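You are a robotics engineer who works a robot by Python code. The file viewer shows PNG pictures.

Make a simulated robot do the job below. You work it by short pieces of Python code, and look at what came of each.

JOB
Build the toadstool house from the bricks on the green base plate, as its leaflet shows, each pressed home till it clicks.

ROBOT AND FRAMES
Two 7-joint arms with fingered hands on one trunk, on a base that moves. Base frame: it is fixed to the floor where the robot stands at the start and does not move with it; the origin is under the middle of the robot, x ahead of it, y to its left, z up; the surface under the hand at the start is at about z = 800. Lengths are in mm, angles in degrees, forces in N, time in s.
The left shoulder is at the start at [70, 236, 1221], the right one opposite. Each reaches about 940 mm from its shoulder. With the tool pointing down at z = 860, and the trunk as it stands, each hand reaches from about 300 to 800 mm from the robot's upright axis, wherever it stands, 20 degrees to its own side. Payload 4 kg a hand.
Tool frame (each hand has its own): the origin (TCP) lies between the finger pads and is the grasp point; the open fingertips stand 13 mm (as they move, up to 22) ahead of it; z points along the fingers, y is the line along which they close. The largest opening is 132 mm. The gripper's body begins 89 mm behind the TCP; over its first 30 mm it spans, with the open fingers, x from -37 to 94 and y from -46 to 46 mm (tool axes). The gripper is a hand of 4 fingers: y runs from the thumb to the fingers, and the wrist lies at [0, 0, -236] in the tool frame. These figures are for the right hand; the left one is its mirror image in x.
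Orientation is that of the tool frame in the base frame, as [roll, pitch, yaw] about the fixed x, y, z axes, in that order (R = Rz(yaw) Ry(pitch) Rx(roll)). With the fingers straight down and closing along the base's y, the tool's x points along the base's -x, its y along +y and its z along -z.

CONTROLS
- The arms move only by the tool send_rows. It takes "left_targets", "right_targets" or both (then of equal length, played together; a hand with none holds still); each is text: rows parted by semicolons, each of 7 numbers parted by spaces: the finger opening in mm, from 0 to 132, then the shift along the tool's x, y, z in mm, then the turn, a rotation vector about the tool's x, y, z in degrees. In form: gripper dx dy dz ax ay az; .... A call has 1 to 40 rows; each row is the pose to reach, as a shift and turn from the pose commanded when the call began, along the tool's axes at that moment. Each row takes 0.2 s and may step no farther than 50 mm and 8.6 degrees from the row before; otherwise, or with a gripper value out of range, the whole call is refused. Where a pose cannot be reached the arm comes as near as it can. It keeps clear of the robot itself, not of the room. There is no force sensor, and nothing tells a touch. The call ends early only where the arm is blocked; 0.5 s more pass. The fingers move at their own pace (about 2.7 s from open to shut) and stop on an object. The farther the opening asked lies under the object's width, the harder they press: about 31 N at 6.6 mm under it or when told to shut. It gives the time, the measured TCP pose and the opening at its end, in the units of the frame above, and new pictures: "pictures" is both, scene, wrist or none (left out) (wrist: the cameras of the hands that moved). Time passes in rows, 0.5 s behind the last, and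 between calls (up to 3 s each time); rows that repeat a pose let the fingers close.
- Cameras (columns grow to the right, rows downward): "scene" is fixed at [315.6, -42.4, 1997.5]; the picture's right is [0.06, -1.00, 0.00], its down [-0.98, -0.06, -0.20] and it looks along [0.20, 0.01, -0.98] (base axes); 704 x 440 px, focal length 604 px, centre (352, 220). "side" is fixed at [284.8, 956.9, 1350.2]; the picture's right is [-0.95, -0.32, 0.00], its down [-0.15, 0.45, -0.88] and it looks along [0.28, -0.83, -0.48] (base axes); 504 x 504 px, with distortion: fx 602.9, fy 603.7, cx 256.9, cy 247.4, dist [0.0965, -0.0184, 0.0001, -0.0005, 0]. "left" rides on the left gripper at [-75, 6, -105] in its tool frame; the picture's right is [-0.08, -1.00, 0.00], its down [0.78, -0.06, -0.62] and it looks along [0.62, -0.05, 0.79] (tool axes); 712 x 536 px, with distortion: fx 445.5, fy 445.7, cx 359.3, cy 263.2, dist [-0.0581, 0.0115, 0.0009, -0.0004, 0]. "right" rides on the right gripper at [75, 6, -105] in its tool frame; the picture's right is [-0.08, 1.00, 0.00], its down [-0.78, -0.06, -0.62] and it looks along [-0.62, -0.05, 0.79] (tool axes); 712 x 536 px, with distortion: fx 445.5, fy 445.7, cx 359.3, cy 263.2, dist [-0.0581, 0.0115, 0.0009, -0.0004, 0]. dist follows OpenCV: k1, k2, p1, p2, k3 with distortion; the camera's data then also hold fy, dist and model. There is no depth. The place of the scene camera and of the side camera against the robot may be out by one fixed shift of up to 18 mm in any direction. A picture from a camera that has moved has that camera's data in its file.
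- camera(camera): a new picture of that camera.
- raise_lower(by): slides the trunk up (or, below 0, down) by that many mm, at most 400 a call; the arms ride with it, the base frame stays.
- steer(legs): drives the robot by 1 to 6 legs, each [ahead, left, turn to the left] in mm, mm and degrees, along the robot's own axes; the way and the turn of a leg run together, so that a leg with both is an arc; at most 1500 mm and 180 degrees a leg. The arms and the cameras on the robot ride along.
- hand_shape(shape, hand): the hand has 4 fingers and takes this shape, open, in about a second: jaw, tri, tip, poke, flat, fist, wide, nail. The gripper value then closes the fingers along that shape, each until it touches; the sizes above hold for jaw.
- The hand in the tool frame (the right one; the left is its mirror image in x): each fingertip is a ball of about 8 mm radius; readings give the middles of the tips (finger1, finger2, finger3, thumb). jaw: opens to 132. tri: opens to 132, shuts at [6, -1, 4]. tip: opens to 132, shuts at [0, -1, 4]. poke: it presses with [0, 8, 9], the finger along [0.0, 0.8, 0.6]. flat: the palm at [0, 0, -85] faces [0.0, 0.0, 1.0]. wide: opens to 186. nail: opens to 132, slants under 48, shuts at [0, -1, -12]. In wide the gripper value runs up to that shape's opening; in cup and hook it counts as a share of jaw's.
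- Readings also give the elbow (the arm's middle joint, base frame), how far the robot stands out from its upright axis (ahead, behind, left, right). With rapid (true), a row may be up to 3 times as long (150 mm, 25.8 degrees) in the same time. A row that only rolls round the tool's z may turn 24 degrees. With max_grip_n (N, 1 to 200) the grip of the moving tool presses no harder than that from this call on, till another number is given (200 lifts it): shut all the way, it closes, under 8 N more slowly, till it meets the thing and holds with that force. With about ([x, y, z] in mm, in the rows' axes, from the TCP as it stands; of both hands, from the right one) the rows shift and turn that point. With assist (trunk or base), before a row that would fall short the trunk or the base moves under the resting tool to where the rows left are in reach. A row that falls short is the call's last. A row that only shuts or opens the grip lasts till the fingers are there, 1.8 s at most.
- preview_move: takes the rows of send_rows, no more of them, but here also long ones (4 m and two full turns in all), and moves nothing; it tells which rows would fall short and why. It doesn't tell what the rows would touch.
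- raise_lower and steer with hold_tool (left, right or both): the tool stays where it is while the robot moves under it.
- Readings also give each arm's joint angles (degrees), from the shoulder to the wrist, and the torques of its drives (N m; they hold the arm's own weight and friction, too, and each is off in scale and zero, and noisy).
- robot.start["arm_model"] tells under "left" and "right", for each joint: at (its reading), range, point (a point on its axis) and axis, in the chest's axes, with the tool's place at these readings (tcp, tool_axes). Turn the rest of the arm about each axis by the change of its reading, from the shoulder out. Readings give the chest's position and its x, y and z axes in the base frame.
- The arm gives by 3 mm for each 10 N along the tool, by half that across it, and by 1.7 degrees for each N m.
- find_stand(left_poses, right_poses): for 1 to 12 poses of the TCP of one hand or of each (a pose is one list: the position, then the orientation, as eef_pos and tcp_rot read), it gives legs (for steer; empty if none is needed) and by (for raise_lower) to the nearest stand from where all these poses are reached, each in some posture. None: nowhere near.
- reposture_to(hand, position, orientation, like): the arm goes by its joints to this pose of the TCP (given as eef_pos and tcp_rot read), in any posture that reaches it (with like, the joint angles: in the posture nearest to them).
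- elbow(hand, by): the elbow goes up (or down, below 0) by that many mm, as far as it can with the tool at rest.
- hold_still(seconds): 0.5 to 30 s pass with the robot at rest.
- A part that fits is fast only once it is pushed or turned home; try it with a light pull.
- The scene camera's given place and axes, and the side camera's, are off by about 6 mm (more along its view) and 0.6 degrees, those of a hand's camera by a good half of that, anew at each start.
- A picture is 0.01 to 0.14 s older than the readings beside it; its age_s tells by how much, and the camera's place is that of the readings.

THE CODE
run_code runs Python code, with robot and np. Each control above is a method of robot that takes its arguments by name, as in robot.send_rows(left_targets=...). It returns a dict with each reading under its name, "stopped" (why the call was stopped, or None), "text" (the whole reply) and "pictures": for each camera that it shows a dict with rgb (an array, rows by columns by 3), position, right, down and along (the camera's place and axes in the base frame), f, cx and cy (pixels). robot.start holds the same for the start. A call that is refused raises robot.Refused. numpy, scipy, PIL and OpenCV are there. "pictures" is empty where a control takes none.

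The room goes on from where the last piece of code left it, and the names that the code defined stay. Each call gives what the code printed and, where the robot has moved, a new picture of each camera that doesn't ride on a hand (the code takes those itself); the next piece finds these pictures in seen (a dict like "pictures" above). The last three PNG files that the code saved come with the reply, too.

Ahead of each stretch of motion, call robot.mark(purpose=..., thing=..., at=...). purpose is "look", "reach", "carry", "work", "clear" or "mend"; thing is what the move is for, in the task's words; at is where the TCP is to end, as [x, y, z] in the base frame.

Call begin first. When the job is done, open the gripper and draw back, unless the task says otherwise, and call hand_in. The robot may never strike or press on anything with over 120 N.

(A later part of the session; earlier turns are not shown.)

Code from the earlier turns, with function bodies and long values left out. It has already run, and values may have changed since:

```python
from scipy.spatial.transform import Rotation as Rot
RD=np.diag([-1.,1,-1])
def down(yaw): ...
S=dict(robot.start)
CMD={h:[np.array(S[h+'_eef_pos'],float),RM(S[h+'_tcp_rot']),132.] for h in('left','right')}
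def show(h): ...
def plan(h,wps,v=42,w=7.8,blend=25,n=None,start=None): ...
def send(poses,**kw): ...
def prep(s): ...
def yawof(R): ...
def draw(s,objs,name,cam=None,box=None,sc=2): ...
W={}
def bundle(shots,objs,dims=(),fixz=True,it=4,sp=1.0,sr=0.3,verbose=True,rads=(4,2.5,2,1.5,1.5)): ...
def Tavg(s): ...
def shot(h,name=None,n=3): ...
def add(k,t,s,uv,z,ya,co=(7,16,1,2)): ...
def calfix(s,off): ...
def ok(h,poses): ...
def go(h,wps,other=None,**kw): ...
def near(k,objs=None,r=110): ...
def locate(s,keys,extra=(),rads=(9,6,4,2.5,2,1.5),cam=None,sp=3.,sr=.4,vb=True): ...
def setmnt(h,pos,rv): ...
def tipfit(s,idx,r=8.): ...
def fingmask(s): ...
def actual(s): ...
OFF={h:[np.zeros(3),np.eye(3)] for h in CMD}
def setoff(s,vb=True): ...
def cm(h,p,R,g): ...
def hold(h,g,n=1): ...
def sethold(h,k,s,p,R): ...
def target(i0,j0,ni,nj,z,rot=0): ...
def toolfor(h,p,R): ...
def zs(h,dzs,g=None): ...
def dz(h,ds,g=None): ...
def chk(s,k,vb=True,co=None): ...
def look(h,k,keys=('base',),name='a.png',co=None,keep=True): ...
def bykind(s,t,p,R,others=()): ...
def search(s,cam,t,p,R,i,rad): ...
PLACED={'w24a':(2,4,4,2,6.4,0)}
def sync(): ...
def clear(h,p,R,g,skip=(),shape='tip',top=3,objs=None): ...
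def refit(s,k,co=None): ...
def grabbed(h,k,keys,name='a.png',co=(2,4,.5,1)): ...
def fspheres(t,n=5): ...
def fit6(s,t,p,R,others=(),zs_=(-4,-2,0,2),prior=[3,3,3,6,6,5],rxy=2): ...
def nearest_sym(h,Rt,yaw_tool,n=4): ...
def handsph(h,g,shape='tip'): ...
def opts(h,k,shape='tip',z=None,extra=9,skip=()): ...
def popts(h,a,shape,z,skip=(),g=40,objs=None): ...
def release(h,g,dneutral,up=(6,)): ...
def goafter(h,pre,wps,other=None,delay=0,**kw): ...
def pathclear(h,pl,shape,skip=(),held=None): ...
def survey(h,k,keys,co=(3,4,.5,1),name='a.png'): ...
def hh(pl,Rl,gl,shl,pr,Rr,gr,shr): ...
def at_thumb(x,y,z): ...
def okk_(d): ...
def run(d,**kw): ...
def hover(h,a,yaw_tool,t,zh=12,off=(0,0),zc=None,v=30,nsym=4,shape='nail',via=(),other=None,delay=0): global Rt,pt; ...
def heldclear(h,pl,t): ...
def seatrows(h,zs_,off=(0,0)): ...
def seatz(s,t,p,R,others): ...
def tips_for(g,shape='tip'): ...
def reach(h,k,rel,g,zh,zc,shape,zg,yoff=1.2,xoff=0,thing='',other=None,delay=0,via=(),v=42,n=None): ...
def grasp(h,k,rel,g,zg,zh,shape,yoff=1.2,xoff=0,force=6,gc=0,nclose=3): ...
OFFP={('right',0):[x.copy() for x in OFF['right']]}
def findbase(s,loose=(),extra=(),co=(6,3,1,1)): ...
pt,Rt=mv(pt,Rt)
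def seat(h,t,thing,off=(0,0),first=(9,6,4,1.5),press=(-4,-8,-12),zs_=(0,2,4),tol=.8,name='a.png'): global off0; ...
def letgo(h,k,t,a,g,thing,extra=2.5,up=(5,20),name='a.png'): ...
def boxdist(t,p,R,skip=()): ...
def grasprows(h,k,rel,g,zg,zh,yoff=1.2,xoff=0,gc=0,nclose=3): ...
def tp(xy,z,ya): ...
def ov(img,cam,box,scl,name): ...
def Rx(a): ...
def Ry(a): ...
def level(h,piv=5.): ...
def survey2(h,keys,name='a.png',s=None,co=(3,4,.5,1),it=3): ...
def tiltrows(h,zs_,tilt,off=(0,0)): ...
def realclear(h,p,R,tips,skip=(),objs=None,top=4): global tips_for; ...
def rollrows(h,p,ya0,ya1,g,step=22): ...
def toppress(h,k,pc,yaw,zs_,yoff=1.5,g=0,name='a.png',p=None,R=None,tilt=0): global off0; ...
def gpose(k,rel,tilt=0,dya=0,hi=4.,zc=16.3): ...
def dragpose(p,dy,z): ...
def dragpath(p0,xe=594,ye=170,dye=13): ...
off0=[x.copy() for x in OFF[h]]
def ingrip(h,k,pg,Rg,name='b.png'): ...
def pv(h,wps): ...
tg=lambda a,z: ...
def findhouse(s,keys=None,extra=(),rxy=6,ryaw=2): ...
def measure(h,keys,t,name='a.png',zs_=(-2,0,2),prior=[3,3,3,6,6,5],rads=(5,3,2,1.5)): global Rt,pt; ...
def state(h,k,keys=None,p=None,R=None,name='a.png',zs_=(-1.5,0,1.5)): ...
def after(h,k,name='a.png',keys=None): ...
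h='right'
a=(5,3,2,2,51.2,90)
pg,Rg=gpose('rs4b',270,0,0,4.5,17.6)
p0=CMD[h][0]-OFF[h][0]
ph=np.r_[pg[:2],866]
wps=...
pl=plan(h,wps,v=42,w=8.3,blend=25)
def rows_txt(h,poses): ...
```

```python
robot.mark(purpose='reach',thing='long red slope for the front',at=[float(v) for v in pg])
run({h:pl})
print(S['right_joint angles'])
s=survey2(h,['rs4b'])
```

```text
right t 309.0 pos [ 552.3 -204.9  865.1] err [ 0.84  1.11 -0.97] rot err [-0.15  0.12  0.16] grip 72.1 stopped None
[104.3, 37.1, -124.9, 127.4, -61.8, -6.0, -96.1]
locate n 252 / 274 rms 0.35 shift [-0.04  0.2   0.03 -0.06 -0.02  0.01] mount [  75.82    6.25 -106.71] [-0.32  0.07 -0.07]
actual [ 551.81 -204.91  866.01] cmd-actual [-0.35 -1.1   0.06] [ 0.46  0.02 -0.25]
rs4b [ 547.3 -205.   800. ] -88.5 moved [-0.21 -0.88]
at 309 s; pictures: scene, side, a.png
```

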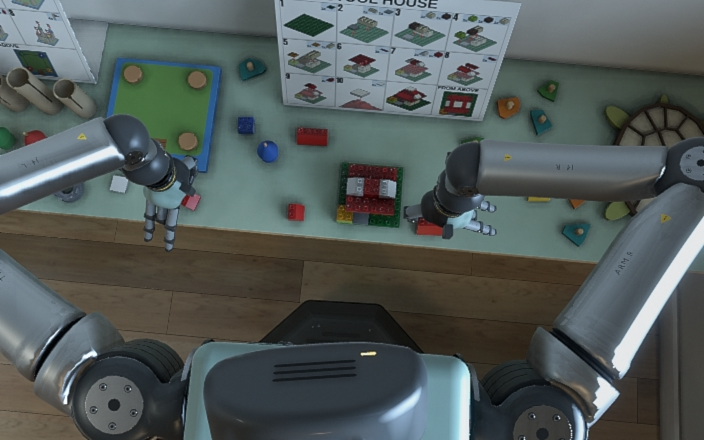

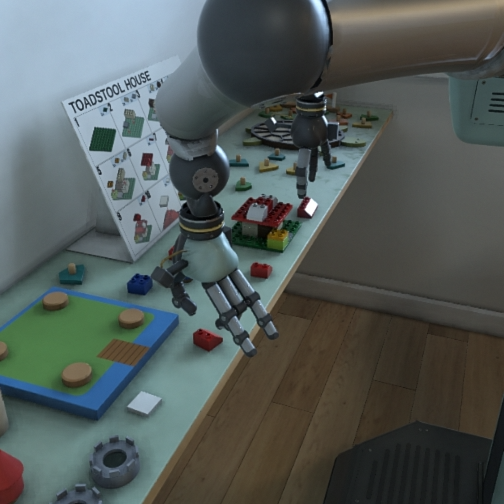

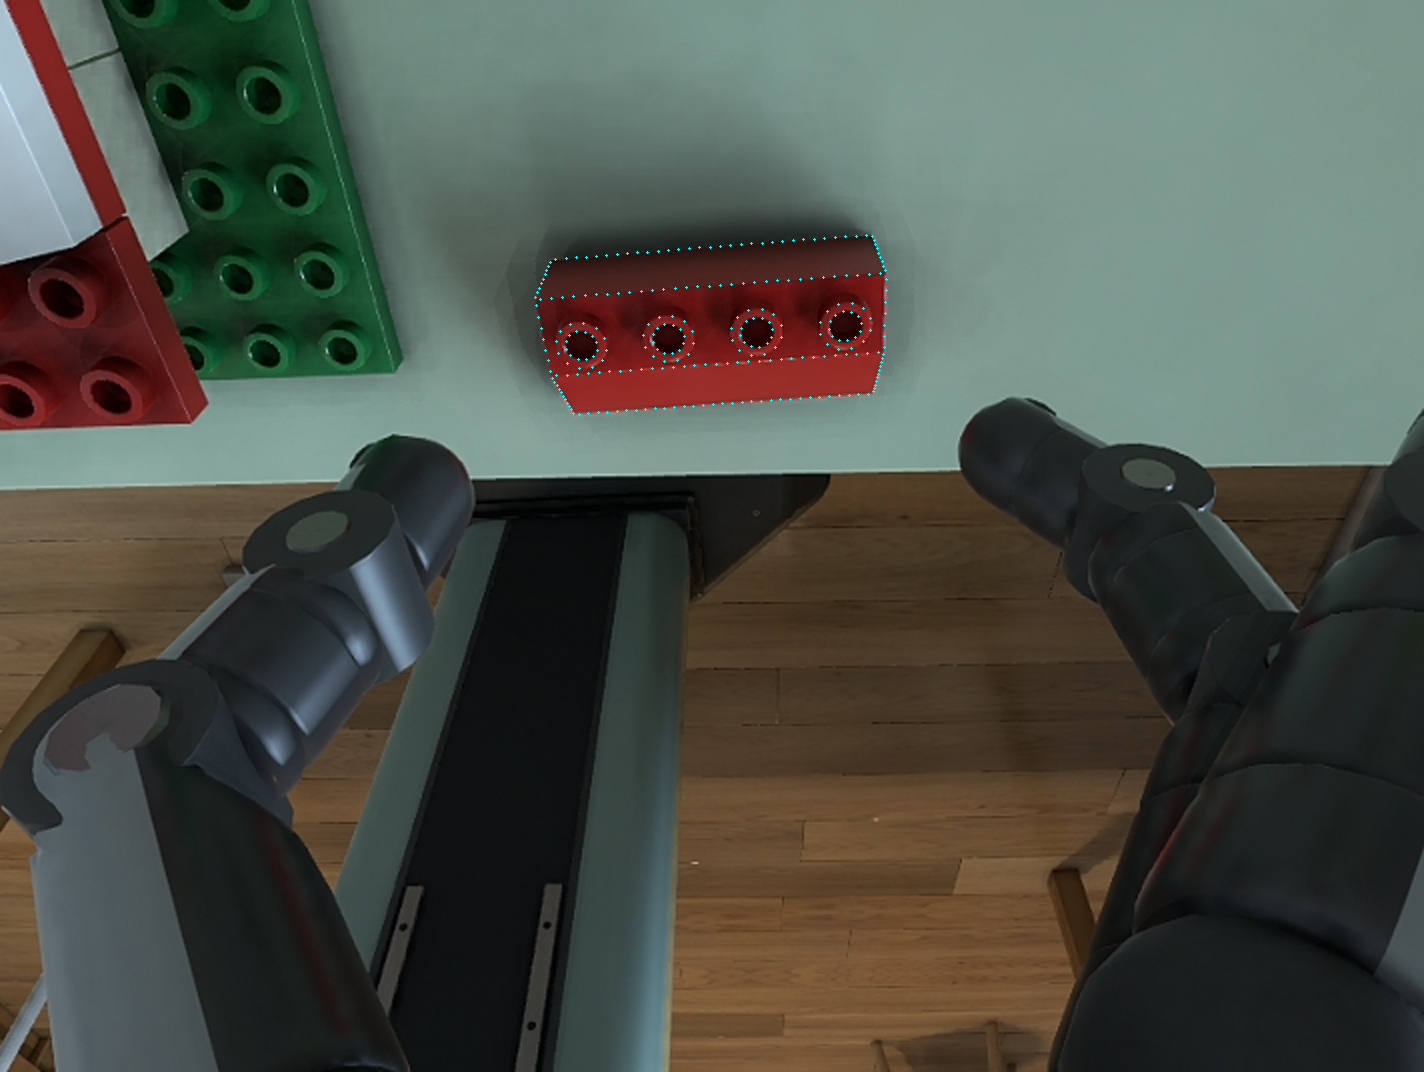

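```python
pg,Rg=gpose('rs4b',270,0,0,5,17.4)
pl=[cm(h,pg+[0,0,zz],Rg,76) for zz in (34,20,9,2,0)]
pl+=[(pl[-1][0],pl[-1][1],51)]*3
run({h:pl},max_grip_n=200)
s=ingrip(h,'rs4b',pg,Rg)
```

```text
right t 312.1 pos [ 553.  -208.   821.9] err [ 1.05 -1.02  0.04] rot err [-0.16 -0.11 -0.11] grip 56.5 stopped None
191 0.39 [ 547.   -207.56  800.23]
in hand [-5.26 -0.09 21.81] tilt/yaw [-0.17  0.22 90.07]
[ 23.3  83.8   0.5   0.1  36.4   4.8 -22.9  82.2   0.5  -0.3 -37.7   3.1]
at 312 s; pictures: scene, side, b.png
```

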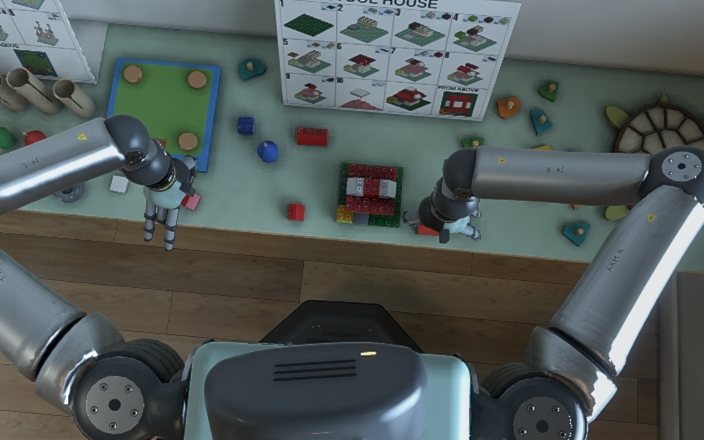

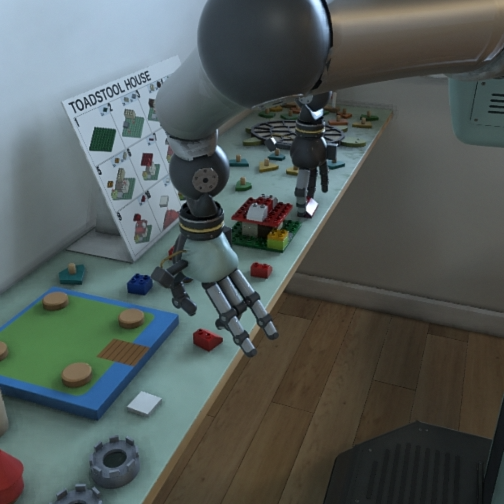

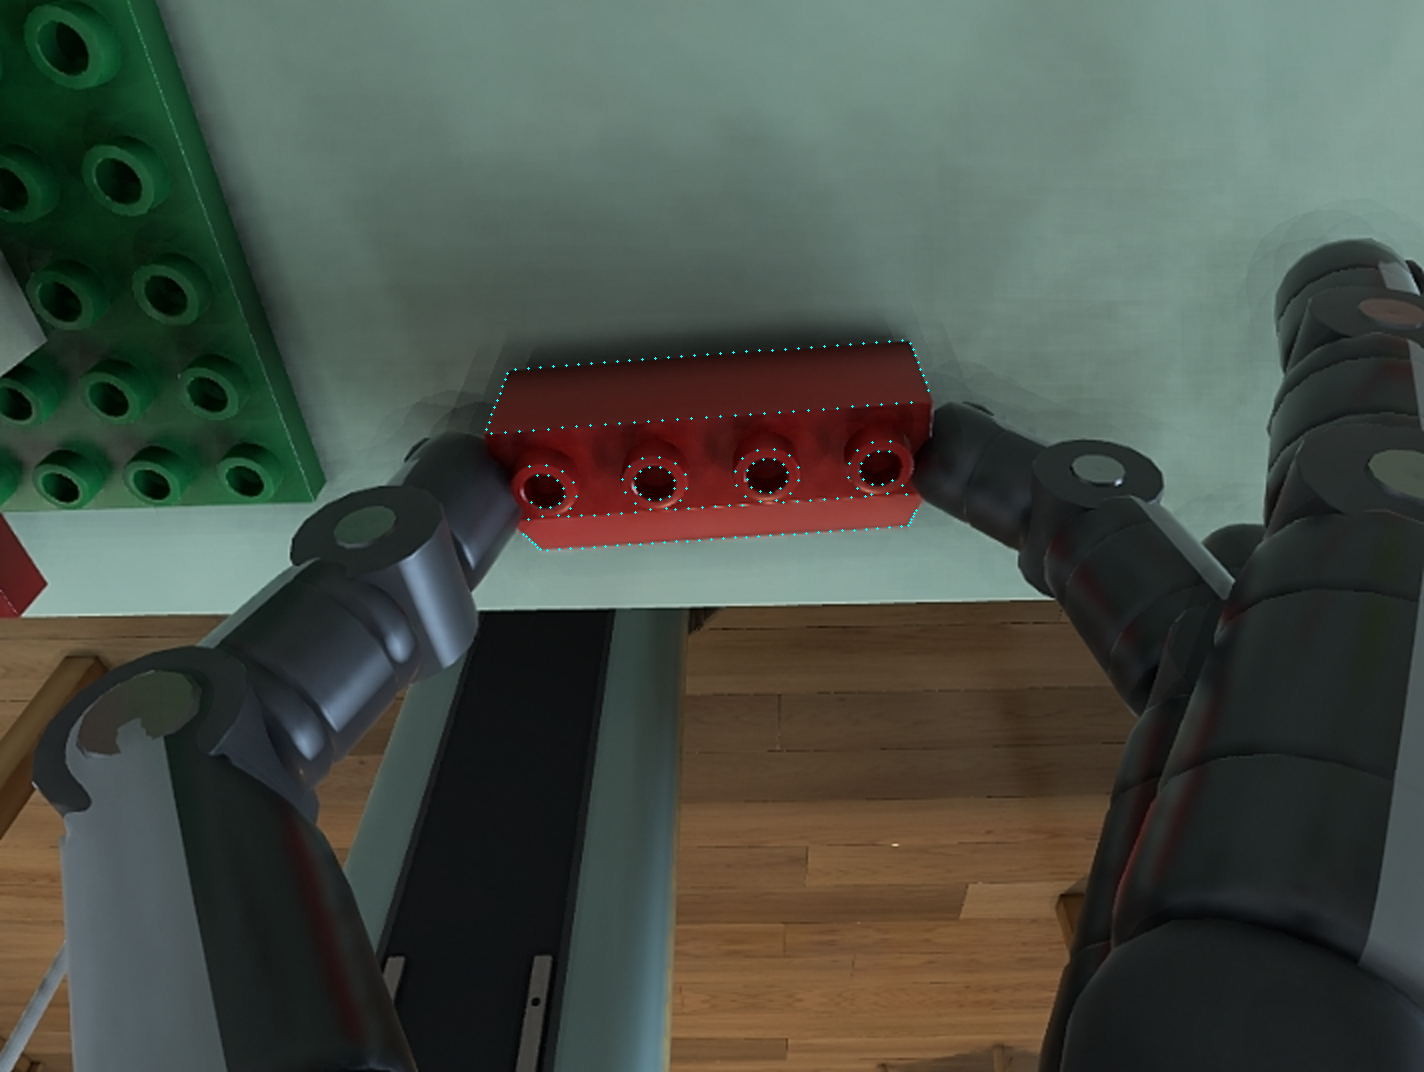

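```python
W.pop('rs4b')
a=(2,1,4,2,51.2,0)
pl=hover(h,a,178,'s24',zh=12,off=(0,-4.5),zc=898,nsym=1,shape='tip',v=34)
robot.mark(purpose='carry',thing='long red slope for the front',at=[float(v) for v in toolfor(h,pt,Rt)[0]])
ph,Rh=toolfor(h,pt,Rt); print('seated clearance',realclear(h,ph,Rh,S['right_fingertips']))
print(len(pl)); okk_({h:pl})
```

```text
hover [575.62 -74.87 885.03] [ -0.26   0.35 178.33]
path clearance (9.7, 'ws2', 'th', array([575., -76., 885.]))
held clearance (4.9, 'r22', array([576., -75., 885.]))
seated clearance [(2.3, 'ws2', 'th'), (2.7, 'ws1', 'f2'), (4.9, 'p2', 'f2'), (11.3, 'p1', 'f2')]
8
at 312 s; pictures: scene, side
```

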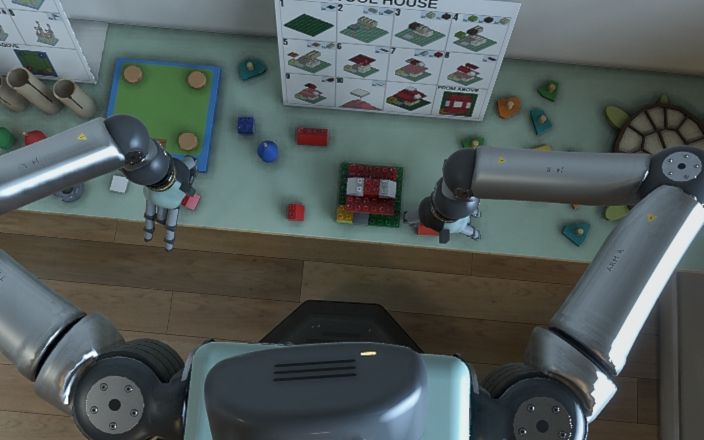

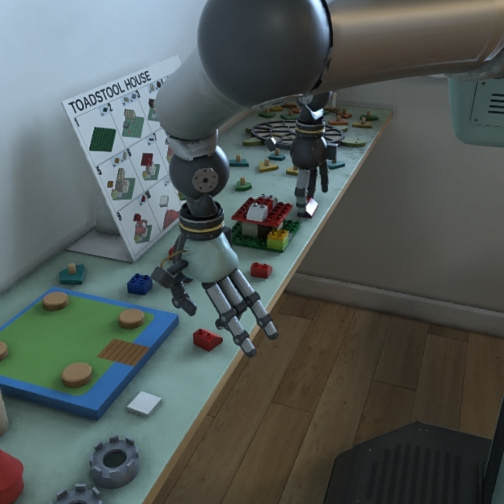

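```python
run({h:pl})
s,p2,R2=measure(h,None,'s24')
```

```text
right t 314.2 pos [577.2 -75.5 883.9] err [ 1.93  0.47 -1.19] rot err [-0.24 -0.06  0.22] grip 56.5 stopped None
locate n 791 / 864 rms 0.53 shift [-0.4   0.22  0.89 -0.26 -0.03 -0.19] mount [  74.89    6.7  -106.09] [-0.31  0.04  0.17]
actual [574.85 -75.07 884.77] cmd-actual [ 0.42 -0.9   0.32] [ 0.54  0.18 -0.07]
fit 185 / 225 0.39
in hand [-4.95 -0.06 21.65] tilt/yaw [ 0.1   0.23 90.03]
REL target [ 0.26 -4.89 11.89] rot [ 0.43 -0.06 -0.22] tips [ 22.6  79.2   3.    0.1  36.4   4.8 -23.   78.1   4.   -0.3 -37.7   3.1]
at 314 s; pictures: scene, side, a.png
```

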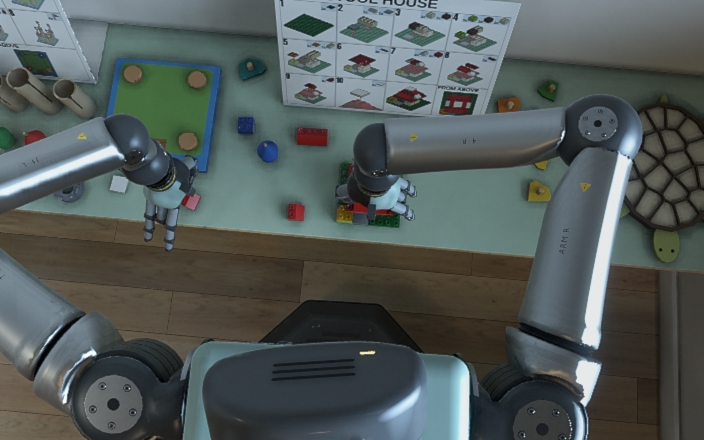

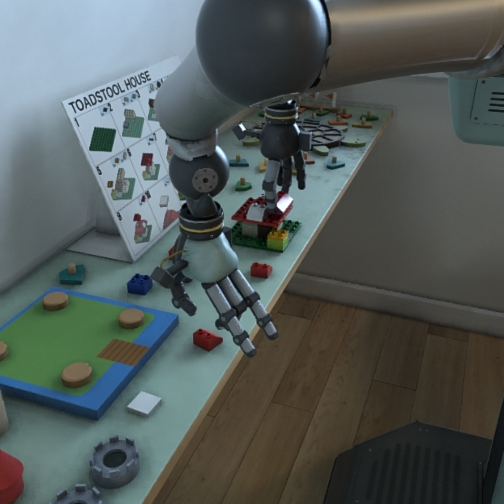

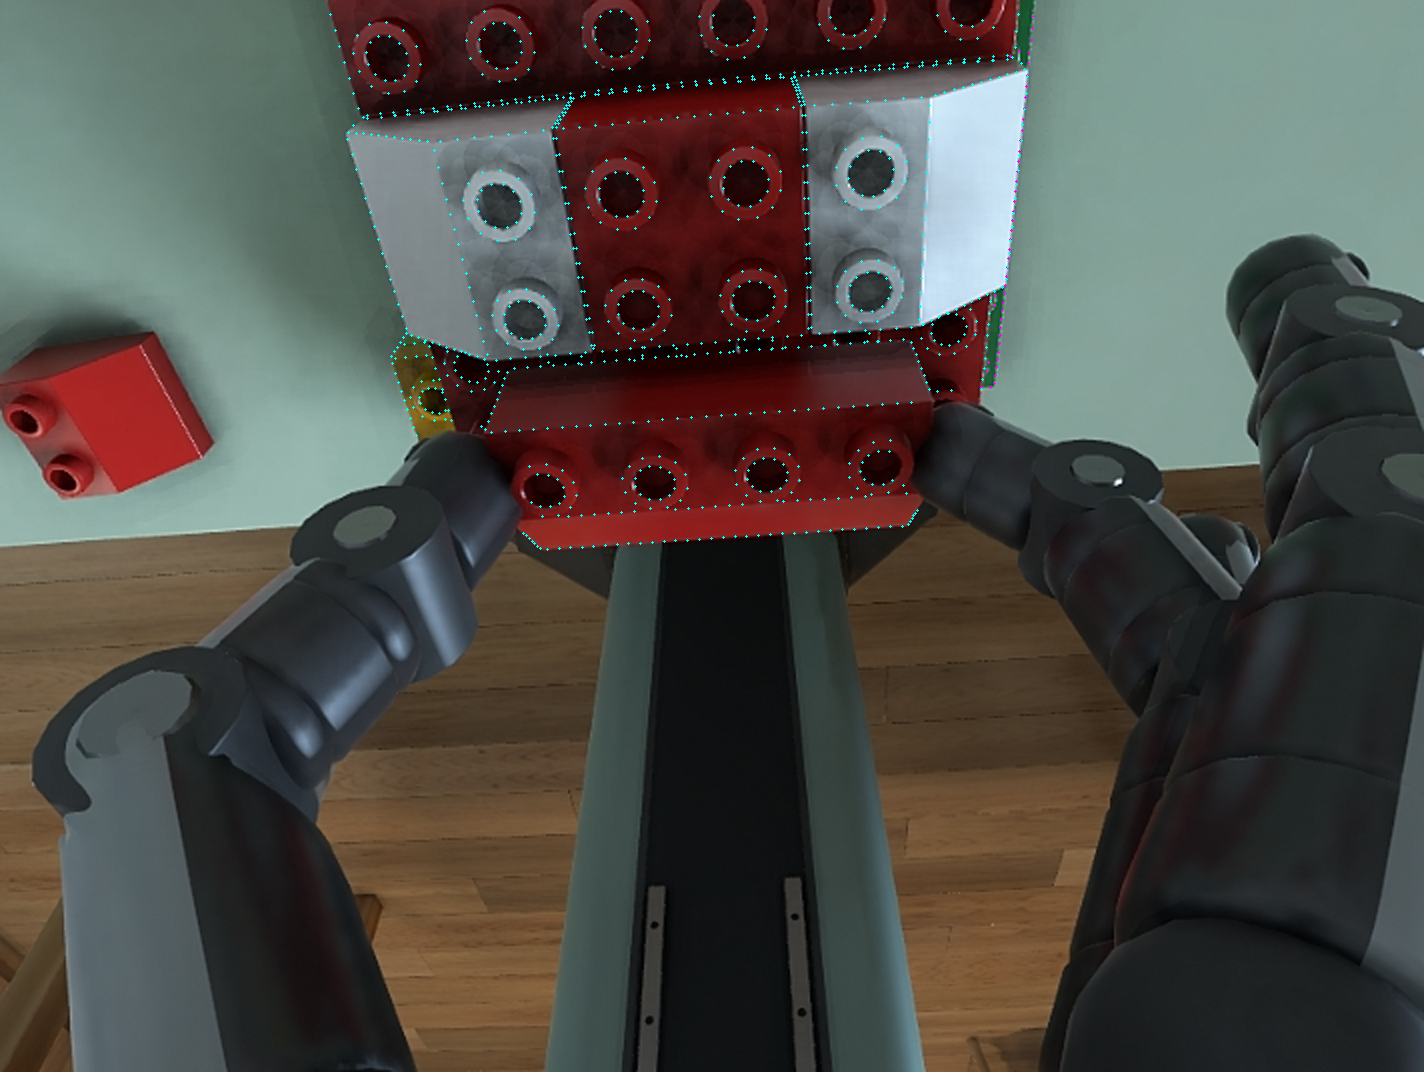

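```python
s,p2,R2=seat(h,'s24','front red slope',off=(0,-0.1),first=(9,6.5,5.2,3.8,1.5),press=(-4,-8,-11.5,-14))
```

```text
right t 315.4 pos [581.3 -76.  876.2] err [ 1.08 -0.15  1.55] rot err [-0.41 -0.18 -0.1 ] grip 56.5 stopped None
locate n 722 / 791 rms 0.56 shift [-0.72  1.   -0.31 -0.25  0.12 -0.18] mount [  74.55    5.93 -104.89] [-0.3  -0.11  0.16]
actual [579.71 -74.89 875.96] cmd-actual [ 0.52 -0.96 -1.3 ] [0.65 0.07 0.11]
fit 168 / 180 0.38
in hand [-4.96 -0.02 21.53] tilt/yaw [ 0.11  0.22 90.14]
REL target [ 0.01 -0.26  3.24] rot [-0.09 -0.12 -0.07] tips [ 22.6  79.2   3.    0.1  36.4   4.8 -23.   78.1   4.   -0.3 -37.7   3.1]
force 5
right t 316.6 pos [581.2 -74.5 871.4] err [ 0.98  1.35 10.75] rot err [-0.21 -0.39  0.1 ] grip 57.0 stopped None
locate n 724 / 790 rms 0.55 shift [ 0.03  0.57  0.13 -0.24  0.06 -0.2 ] mount [  75.32    6.33 -105.33] [-0.29 -0.06  0.18]
actual [580.08 -74.06 871.12] cmd-actual [  0.14  -1.79 -10.47] [0.47 0.32 0.07]
fit 166 / 180 0.44
in hand [-5.25  0.86 19.37] tilt/yaw [-1.68  0.27 90.11]
REL target [-0.02 -0.1   0.56] rot [-1.64  0.12 -0.06] tips [ 22.9  77.9   2.7  -0.1  37.2   4.4 -23.   78.1   4.    0.4 -37.2   2.8]
force 36
z: dz -0.09 tilt [0. 0.] rms 1.01 n 155 | zuv: dz 0.67 tilt [-1.59  0.08] rms 0.44 n 166
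at 317 s; pictures: scene, side, a.png
```

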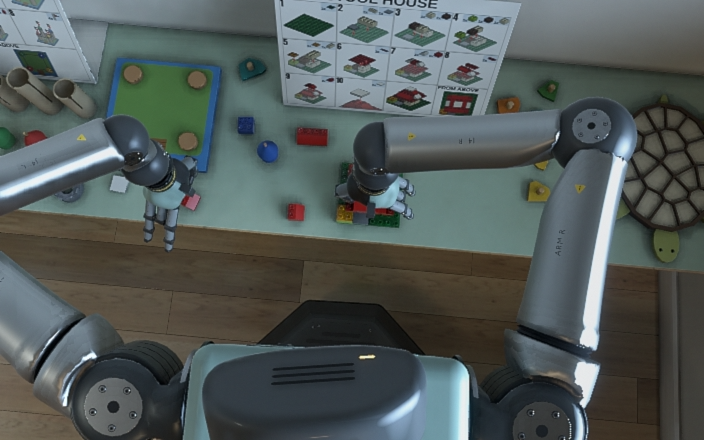

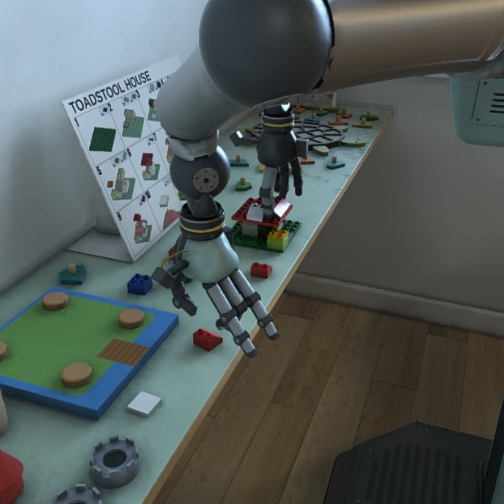

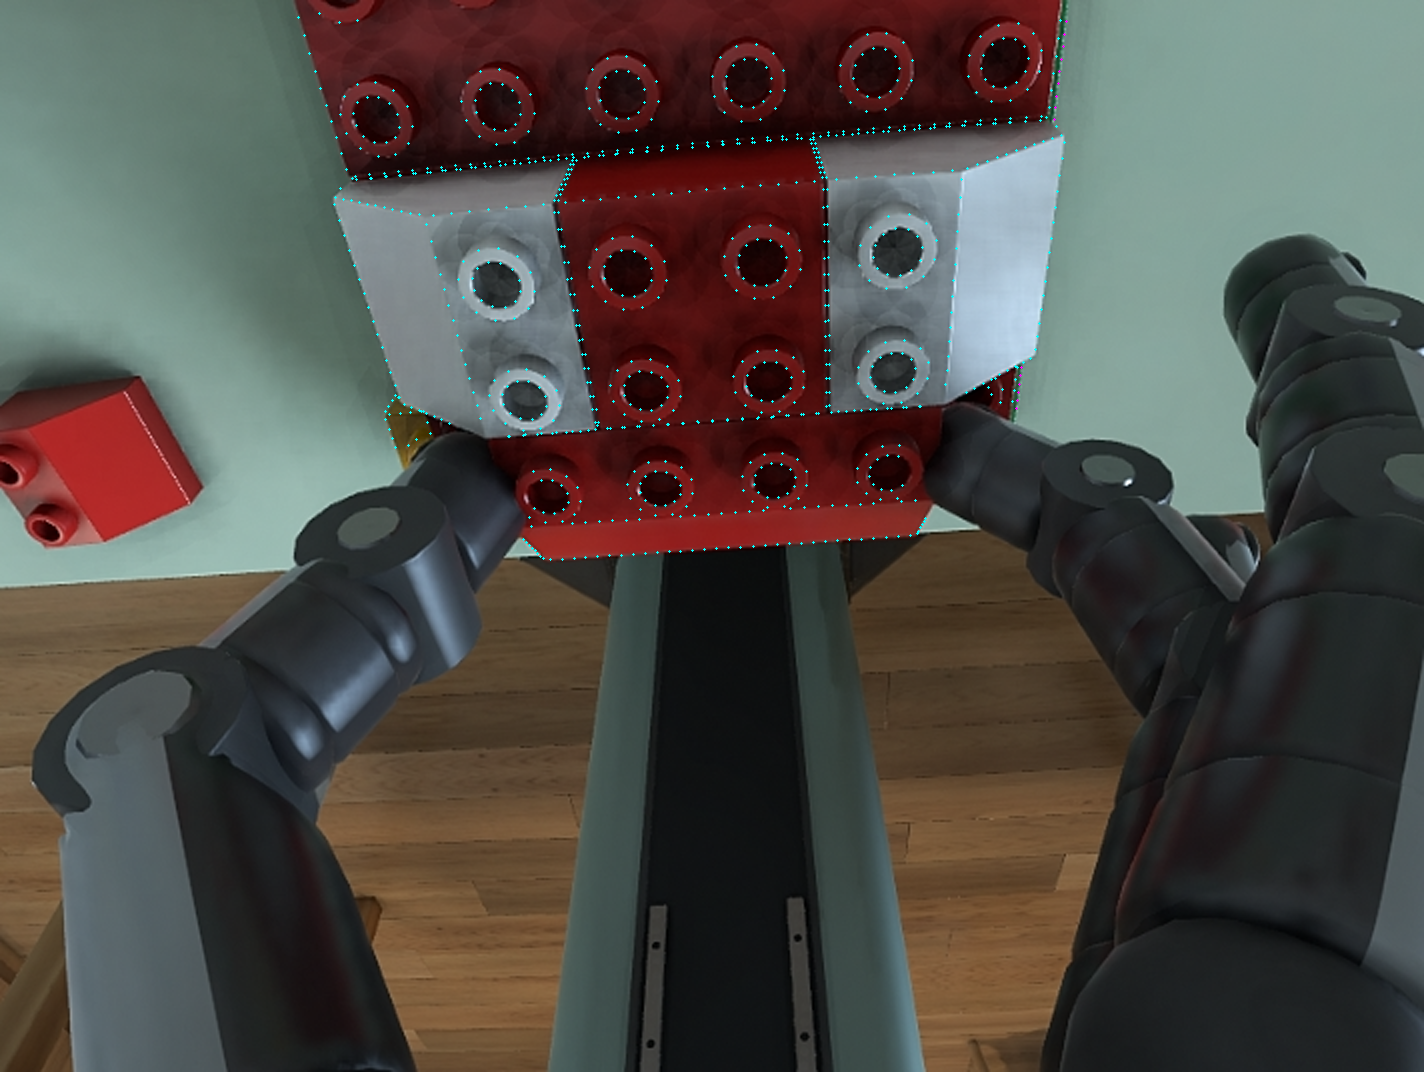

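```python
send({h:dz(h,(-2,-3.5))})
s,p2,R2=measure(h,None,'s24',zs_=(0,1.5)); print('force',round((off0[0][2]-OFF[h][0][2])/.3))
seatz(s,'s24',pt,Rt,[W[q] for q in PLACED])
```

```text
right t 317.3 pos [581.6 -74.6 870.5] err [ 1.38  1.25 13.35] rot err [-0.41 -0.38 -0.  ] grip 57.7 stopped None
locate n 726 / 784 rms 0.54 shift [-0.54  0.86 -0.63 -0.27  0.09 -0.13] mount [  74.74    6.05 -104.58] [-0.33 -0.09  0.11]
actual [579.88 -73.24 869.77] cmd-actual [  0.35  -2.61 -12.61] [0.67 0.32 0.05]
fit 164 / 175 0.51
in hand [-5.33  1.63 18.86] tilt/yaw [-0.12  0.41 90.11]
REL target [-0.   -0.41 -0.29] rot [-0.08  0.05 -0.04] tips [ 23.2  77.2   2.8   0.   38.7   4.2 -23.   78.1   4.   -0.3 -35.8   2.7]
force 43
z: dz 0.17 tilt [0. 0.] rms 0.59 n 163 | zuv: dz 0.17 tilt [-0.05  0.07] rms 0.64 n 162
at 317 s; pictures: scene, side, a.png
```

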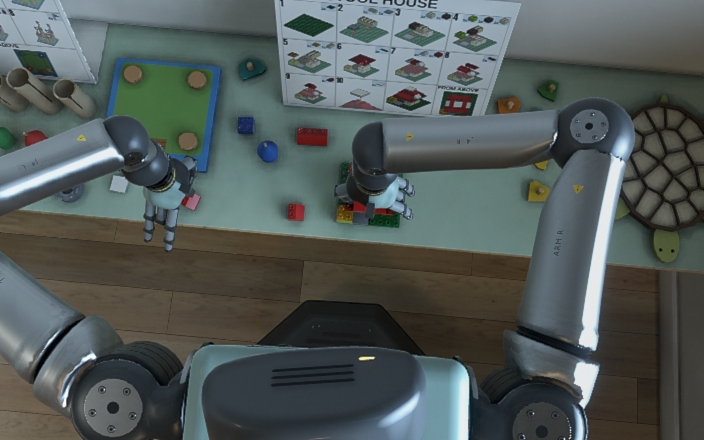

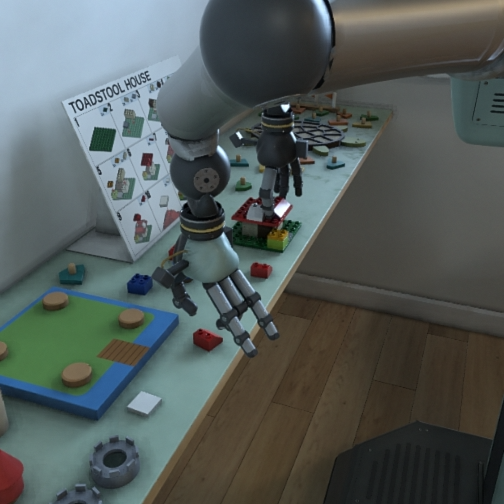

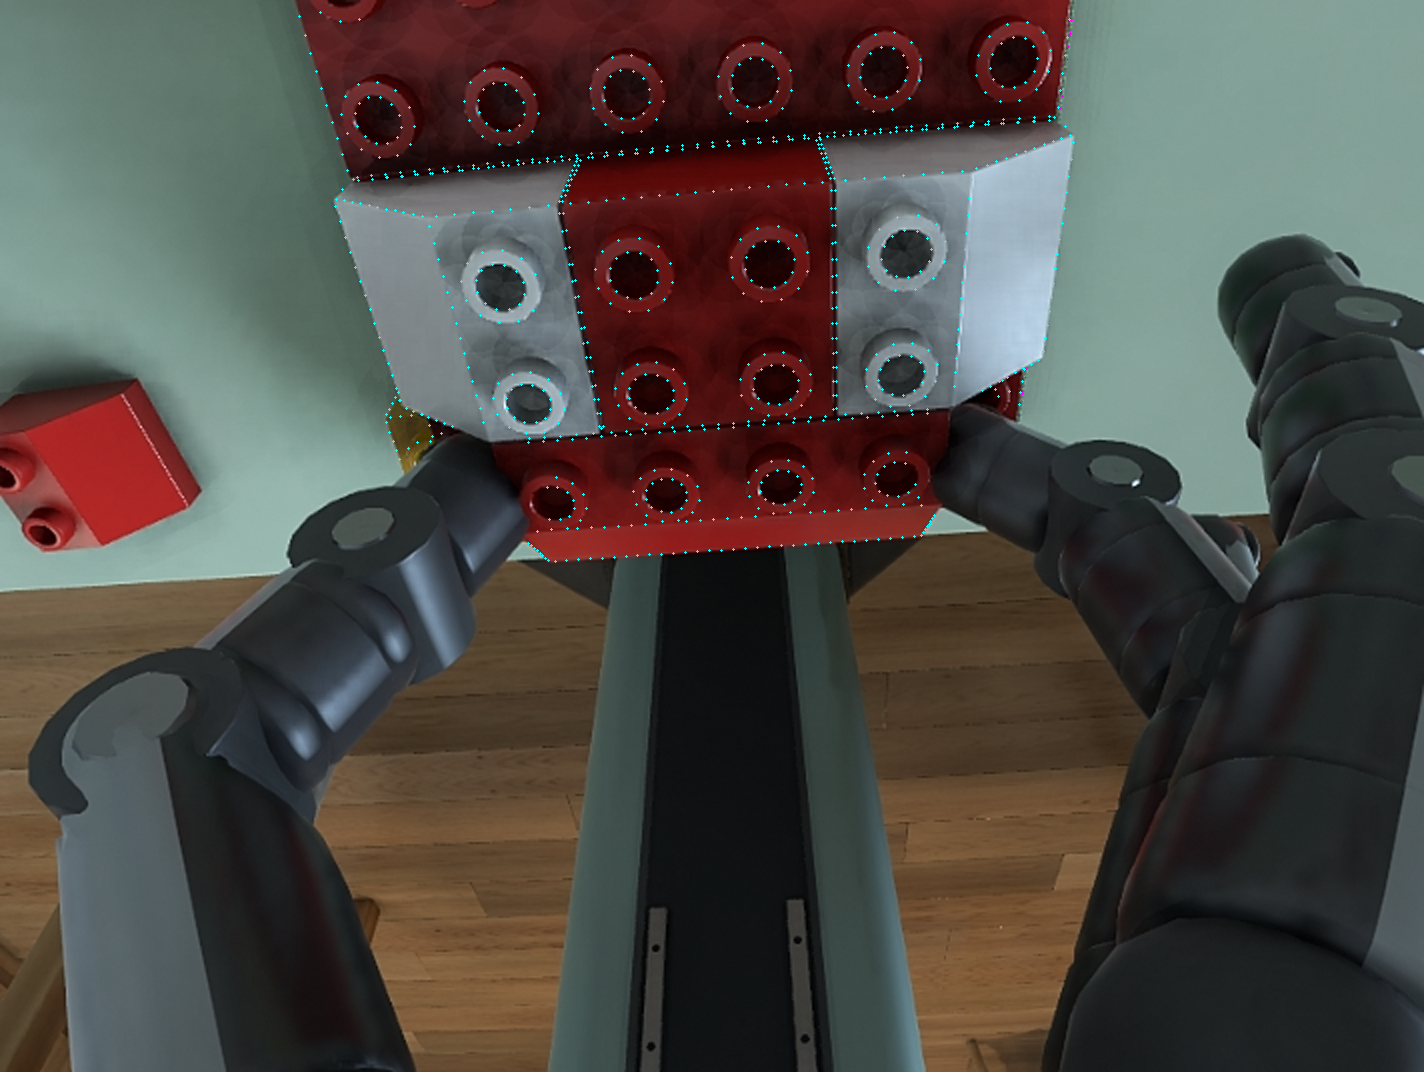

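```python
send({h:dz(h,(-2,))})
s,p2,R2=measure(h,None,'s24',zs_=(0,1.5)); print('force',round((off0[0][2]-OFF[h][0][2])/.3))
seatz(s,'s24',pt,Rt,[W[q] for q in PLACED])
```

```text
right t 317.7 pos [581.5 -74.7 870. ] err [ 1.28  1.15 14.85] rot err [-0.31 -0.39 -0.  ] grip 58.1 stopped None
locate n 712 / 785 rms 0.54 shift [-0.43  0.85 -0.66 -0.3   0.11 -0.12] mount [  74.84    6.06 -104.54] [-0.35 -0.1   0.1 ]
actual [579.82 -73.36 869.25] cmd-actual [  0.4   -2.49 -14.09] [0.58 0.32 0.03]
fit 159 / 175 0.39
in hand [-5.19  1.53 18.49] tilt/yaw [ 0.63  0.35 90.06]
REL target [-0.01 -0.32 -0.44] rot [ 0.68  0.09 -0.07] tips [ 23.2  77.2   2.8   0.   38.7   4.2 -23.   78.1   4.   -0.3 -35.8   2.7]
force 48
z: dz 0.15 tilt [0. 0.] rms 0.79 n 159 | zuv: dz -0.09 tilt [0.83 0.06] rms 0.40 n 157
at 318 s; pictures: scene, side, a.png
```

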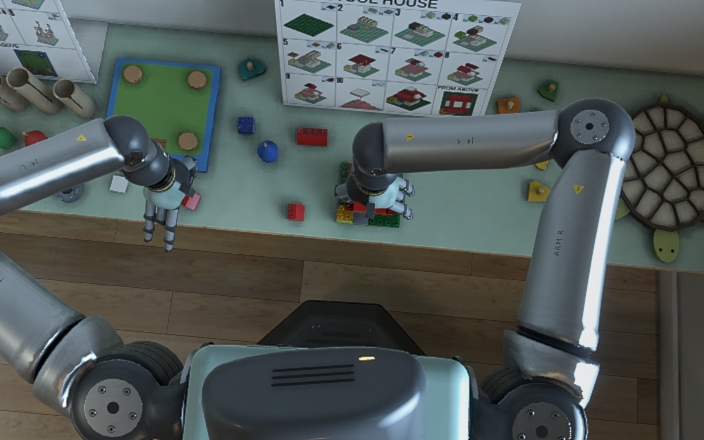

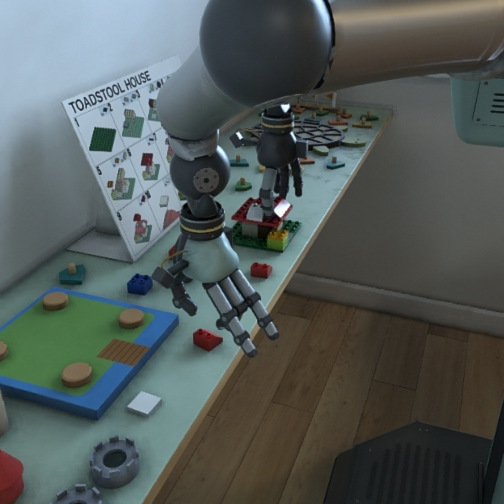

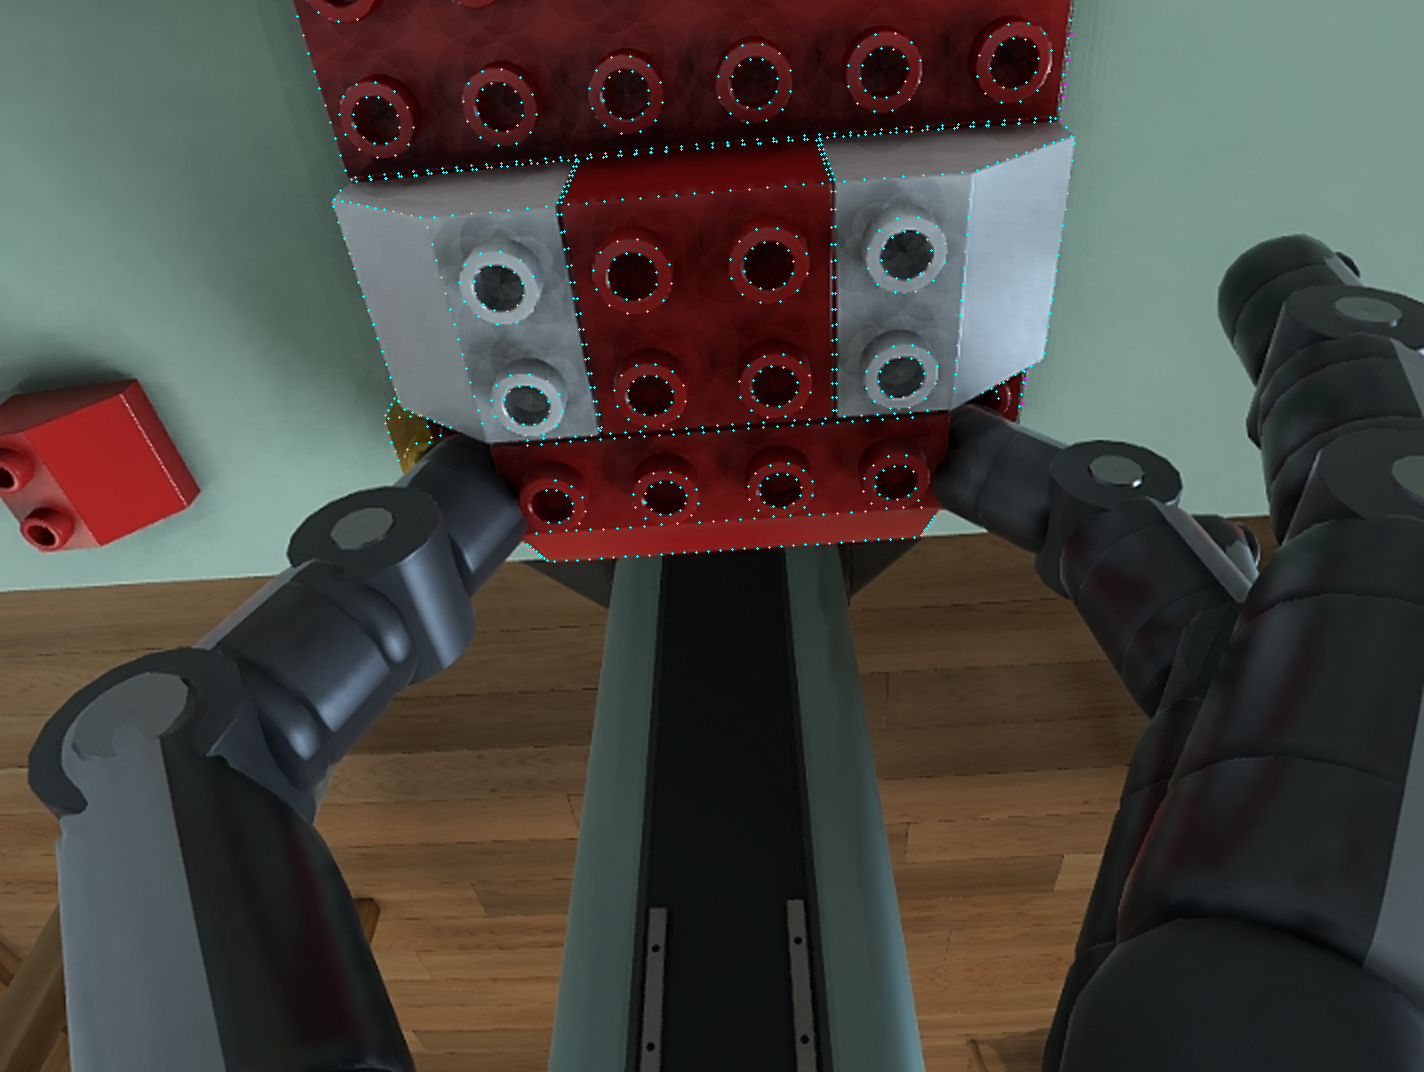

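```python
s=letgo(h,'rs4b','s24',a,76,'front red slope',extra=1.0,up=(8,26,38))
seatz(s,*W['p2'],near('p2')); seatz(s,*W['p3'],near('p3')); seatz(s,*W['ws1'],near('ws1')); seatz(s,*W['ws2'],near('ws2')); seatz(s,*W['r22'],near('r22'))
```

```text
right t 319.8 pos [580.3 -75.5 909.2] err [0.08 0.35 0.64] rot err [-0.41 -0.08 -0.  ] grip 77.9 stopped None
locate n 939 / 1024 rms 0.59 shift [-0.46  1.75 -0.45 -0.25 -0.08 -0.28] mount [  74.79    5.16 -104.75] [-0.3   0.08  0.27]
actual [579.31 -74.21 908.83] cmd-actual [ 0.92 -1.64 -0.26] [0.68 0.17 0.24]
rs4b n 218 0.44 REL [-0.02 -0.06 -0.1 ] rot [ 0.66  0.12 -0.15] tips [ 23.1 102.  -11.8  -0.1  46.5   5.3 -23.2 101.7 -11.5   0.1 -48.4   4.1]
z: dz 0.21 tilt [0. 0.] rms 0.64 n 218 | zuv: dz -0.03 tilt [0.65 0.08] rms 0.51 n 218
z: dz 0.10 tilt [0. 0.] rms 0.52 n 114 | zuv: dz 0.08 tilt [ 0.21 -0.04] rms 0.52 n 114
z: dz -0.11 tilt [0. 0.] rms 0.70 n 163 | zuv: dz 0.10 tilt [-0.74 -0.25] rms 0.63 n 165
z: dz -0.03 tilt [0. 0.] rms 0.39 n 151 | zuv: dz -0.28 tilt [0.36 0.21] rms 0.35 n 151
z: dz 0.02 tilt [0. 0.] rms 0.37 n 151 | zuv: dz -0.09 tilt [ 0.07 -0.2 ] rms 0.35 n 151
z: dz -0.03 tilt [0. 0.] rms 0.84 n 169 | zuv: dz -0.01 tilt [-0.01  0.11] rms 0.87 n 170
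at 320 s; pictures: scene, side, a.png
```

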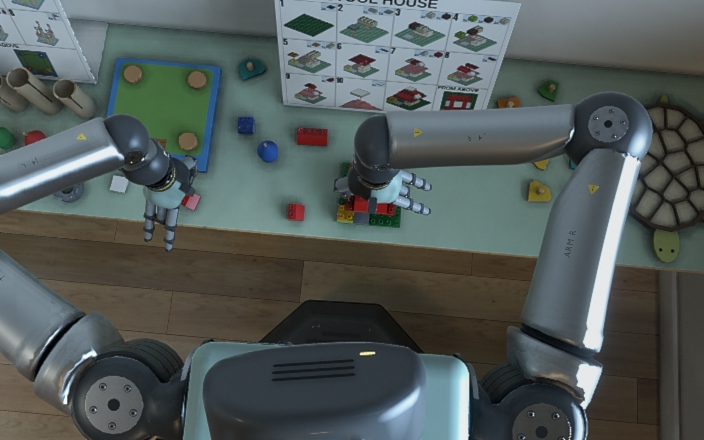

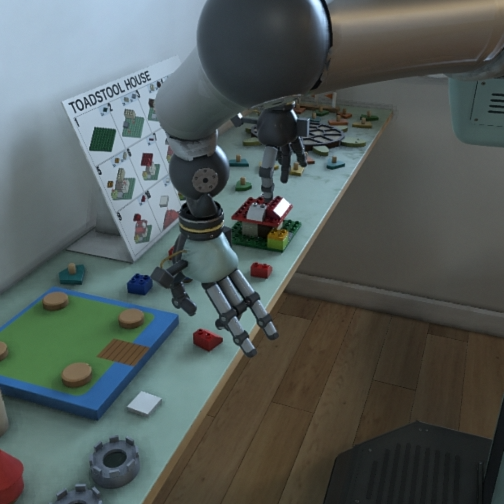

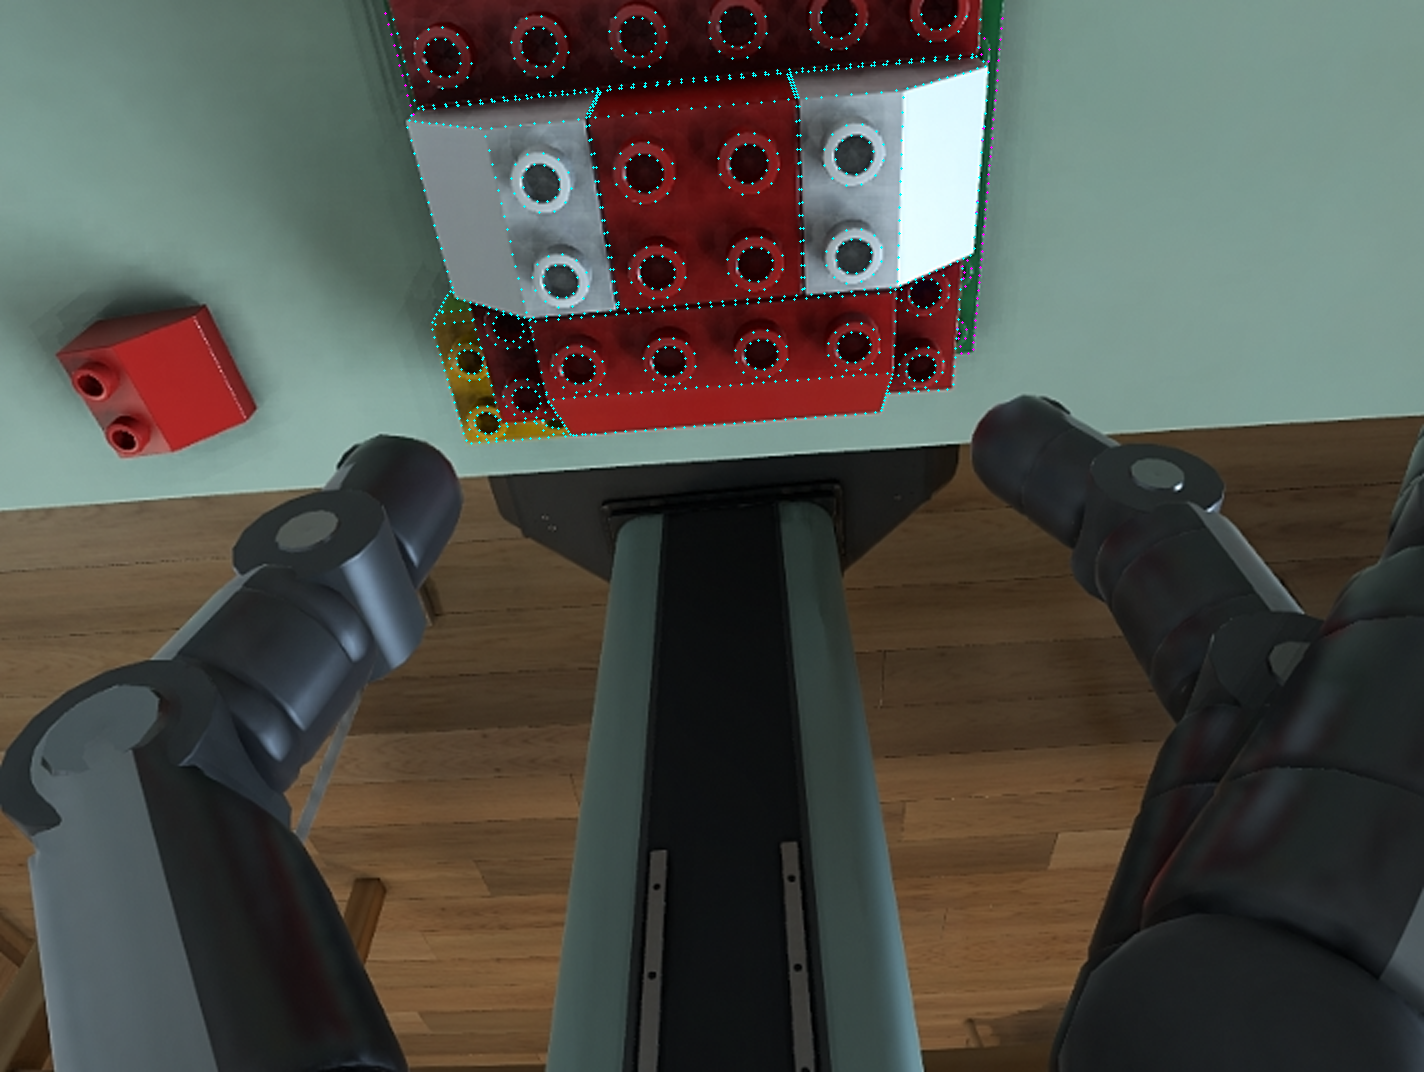

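```python
pg,Rg=gpose('rs4a',270,0,0,4.5,17.4)
print(pg,yawof(Rg@RD),[clear('right',pg+[0,0,z],Rg,76,skip=['rs4a'],shape='tip',top=2) for z in range(0,50,16)])
OFF[h]=[np.array([0.,-1.1,0.]),OFF[h][1]]
pl=plan(h,[cm(h,np.r_[pg[:2]+[-25,-20],908],Rg,76),cm(h,np.r_[pg[:2],890],Rg,76),cm(h,np.r_[pg[:2],864],Rg,76)],v=42,blend=25); print(len(pl)); pathclear(h,pl,'tip')
print(hh(CMD['left'][0],CMD['left'][1],41,'nail',pg,Rg,76,'tip'))
okk_({h:pl})
wps=[(pg,Rg,76),(pg+[0,0,80],Rg,60),((pg+[634,-76,900])/2+[0,0,40],down(90),60),([634,-76,900],down(-2),60),([634,-76,860],down(-2),60)]
pv(h,[pl[-1]]+wps)
```

```text
[728.66  50.04 821.8 ] -179.6002744837183 [[(9.7, 'leaflet', 'body'), (25.1, 'tower', 'th')], [(15.0, 'leaflet', 'body'), (28.6, 'tower', 'th')], [(20.3, 'leaflet', 'body'), (32.4, 'tower', 'th')], [(25.6, 'leaflet', 'body'), (38.1, 'tower', 'th')]]
7
path clearance (21.2, 'ws1', 'f2', array([597., -62., 908.]))
(np.float64(163.0), 'th', 'th')
right 24 every row is in reach
at 320 s; pictures: scene, side
```

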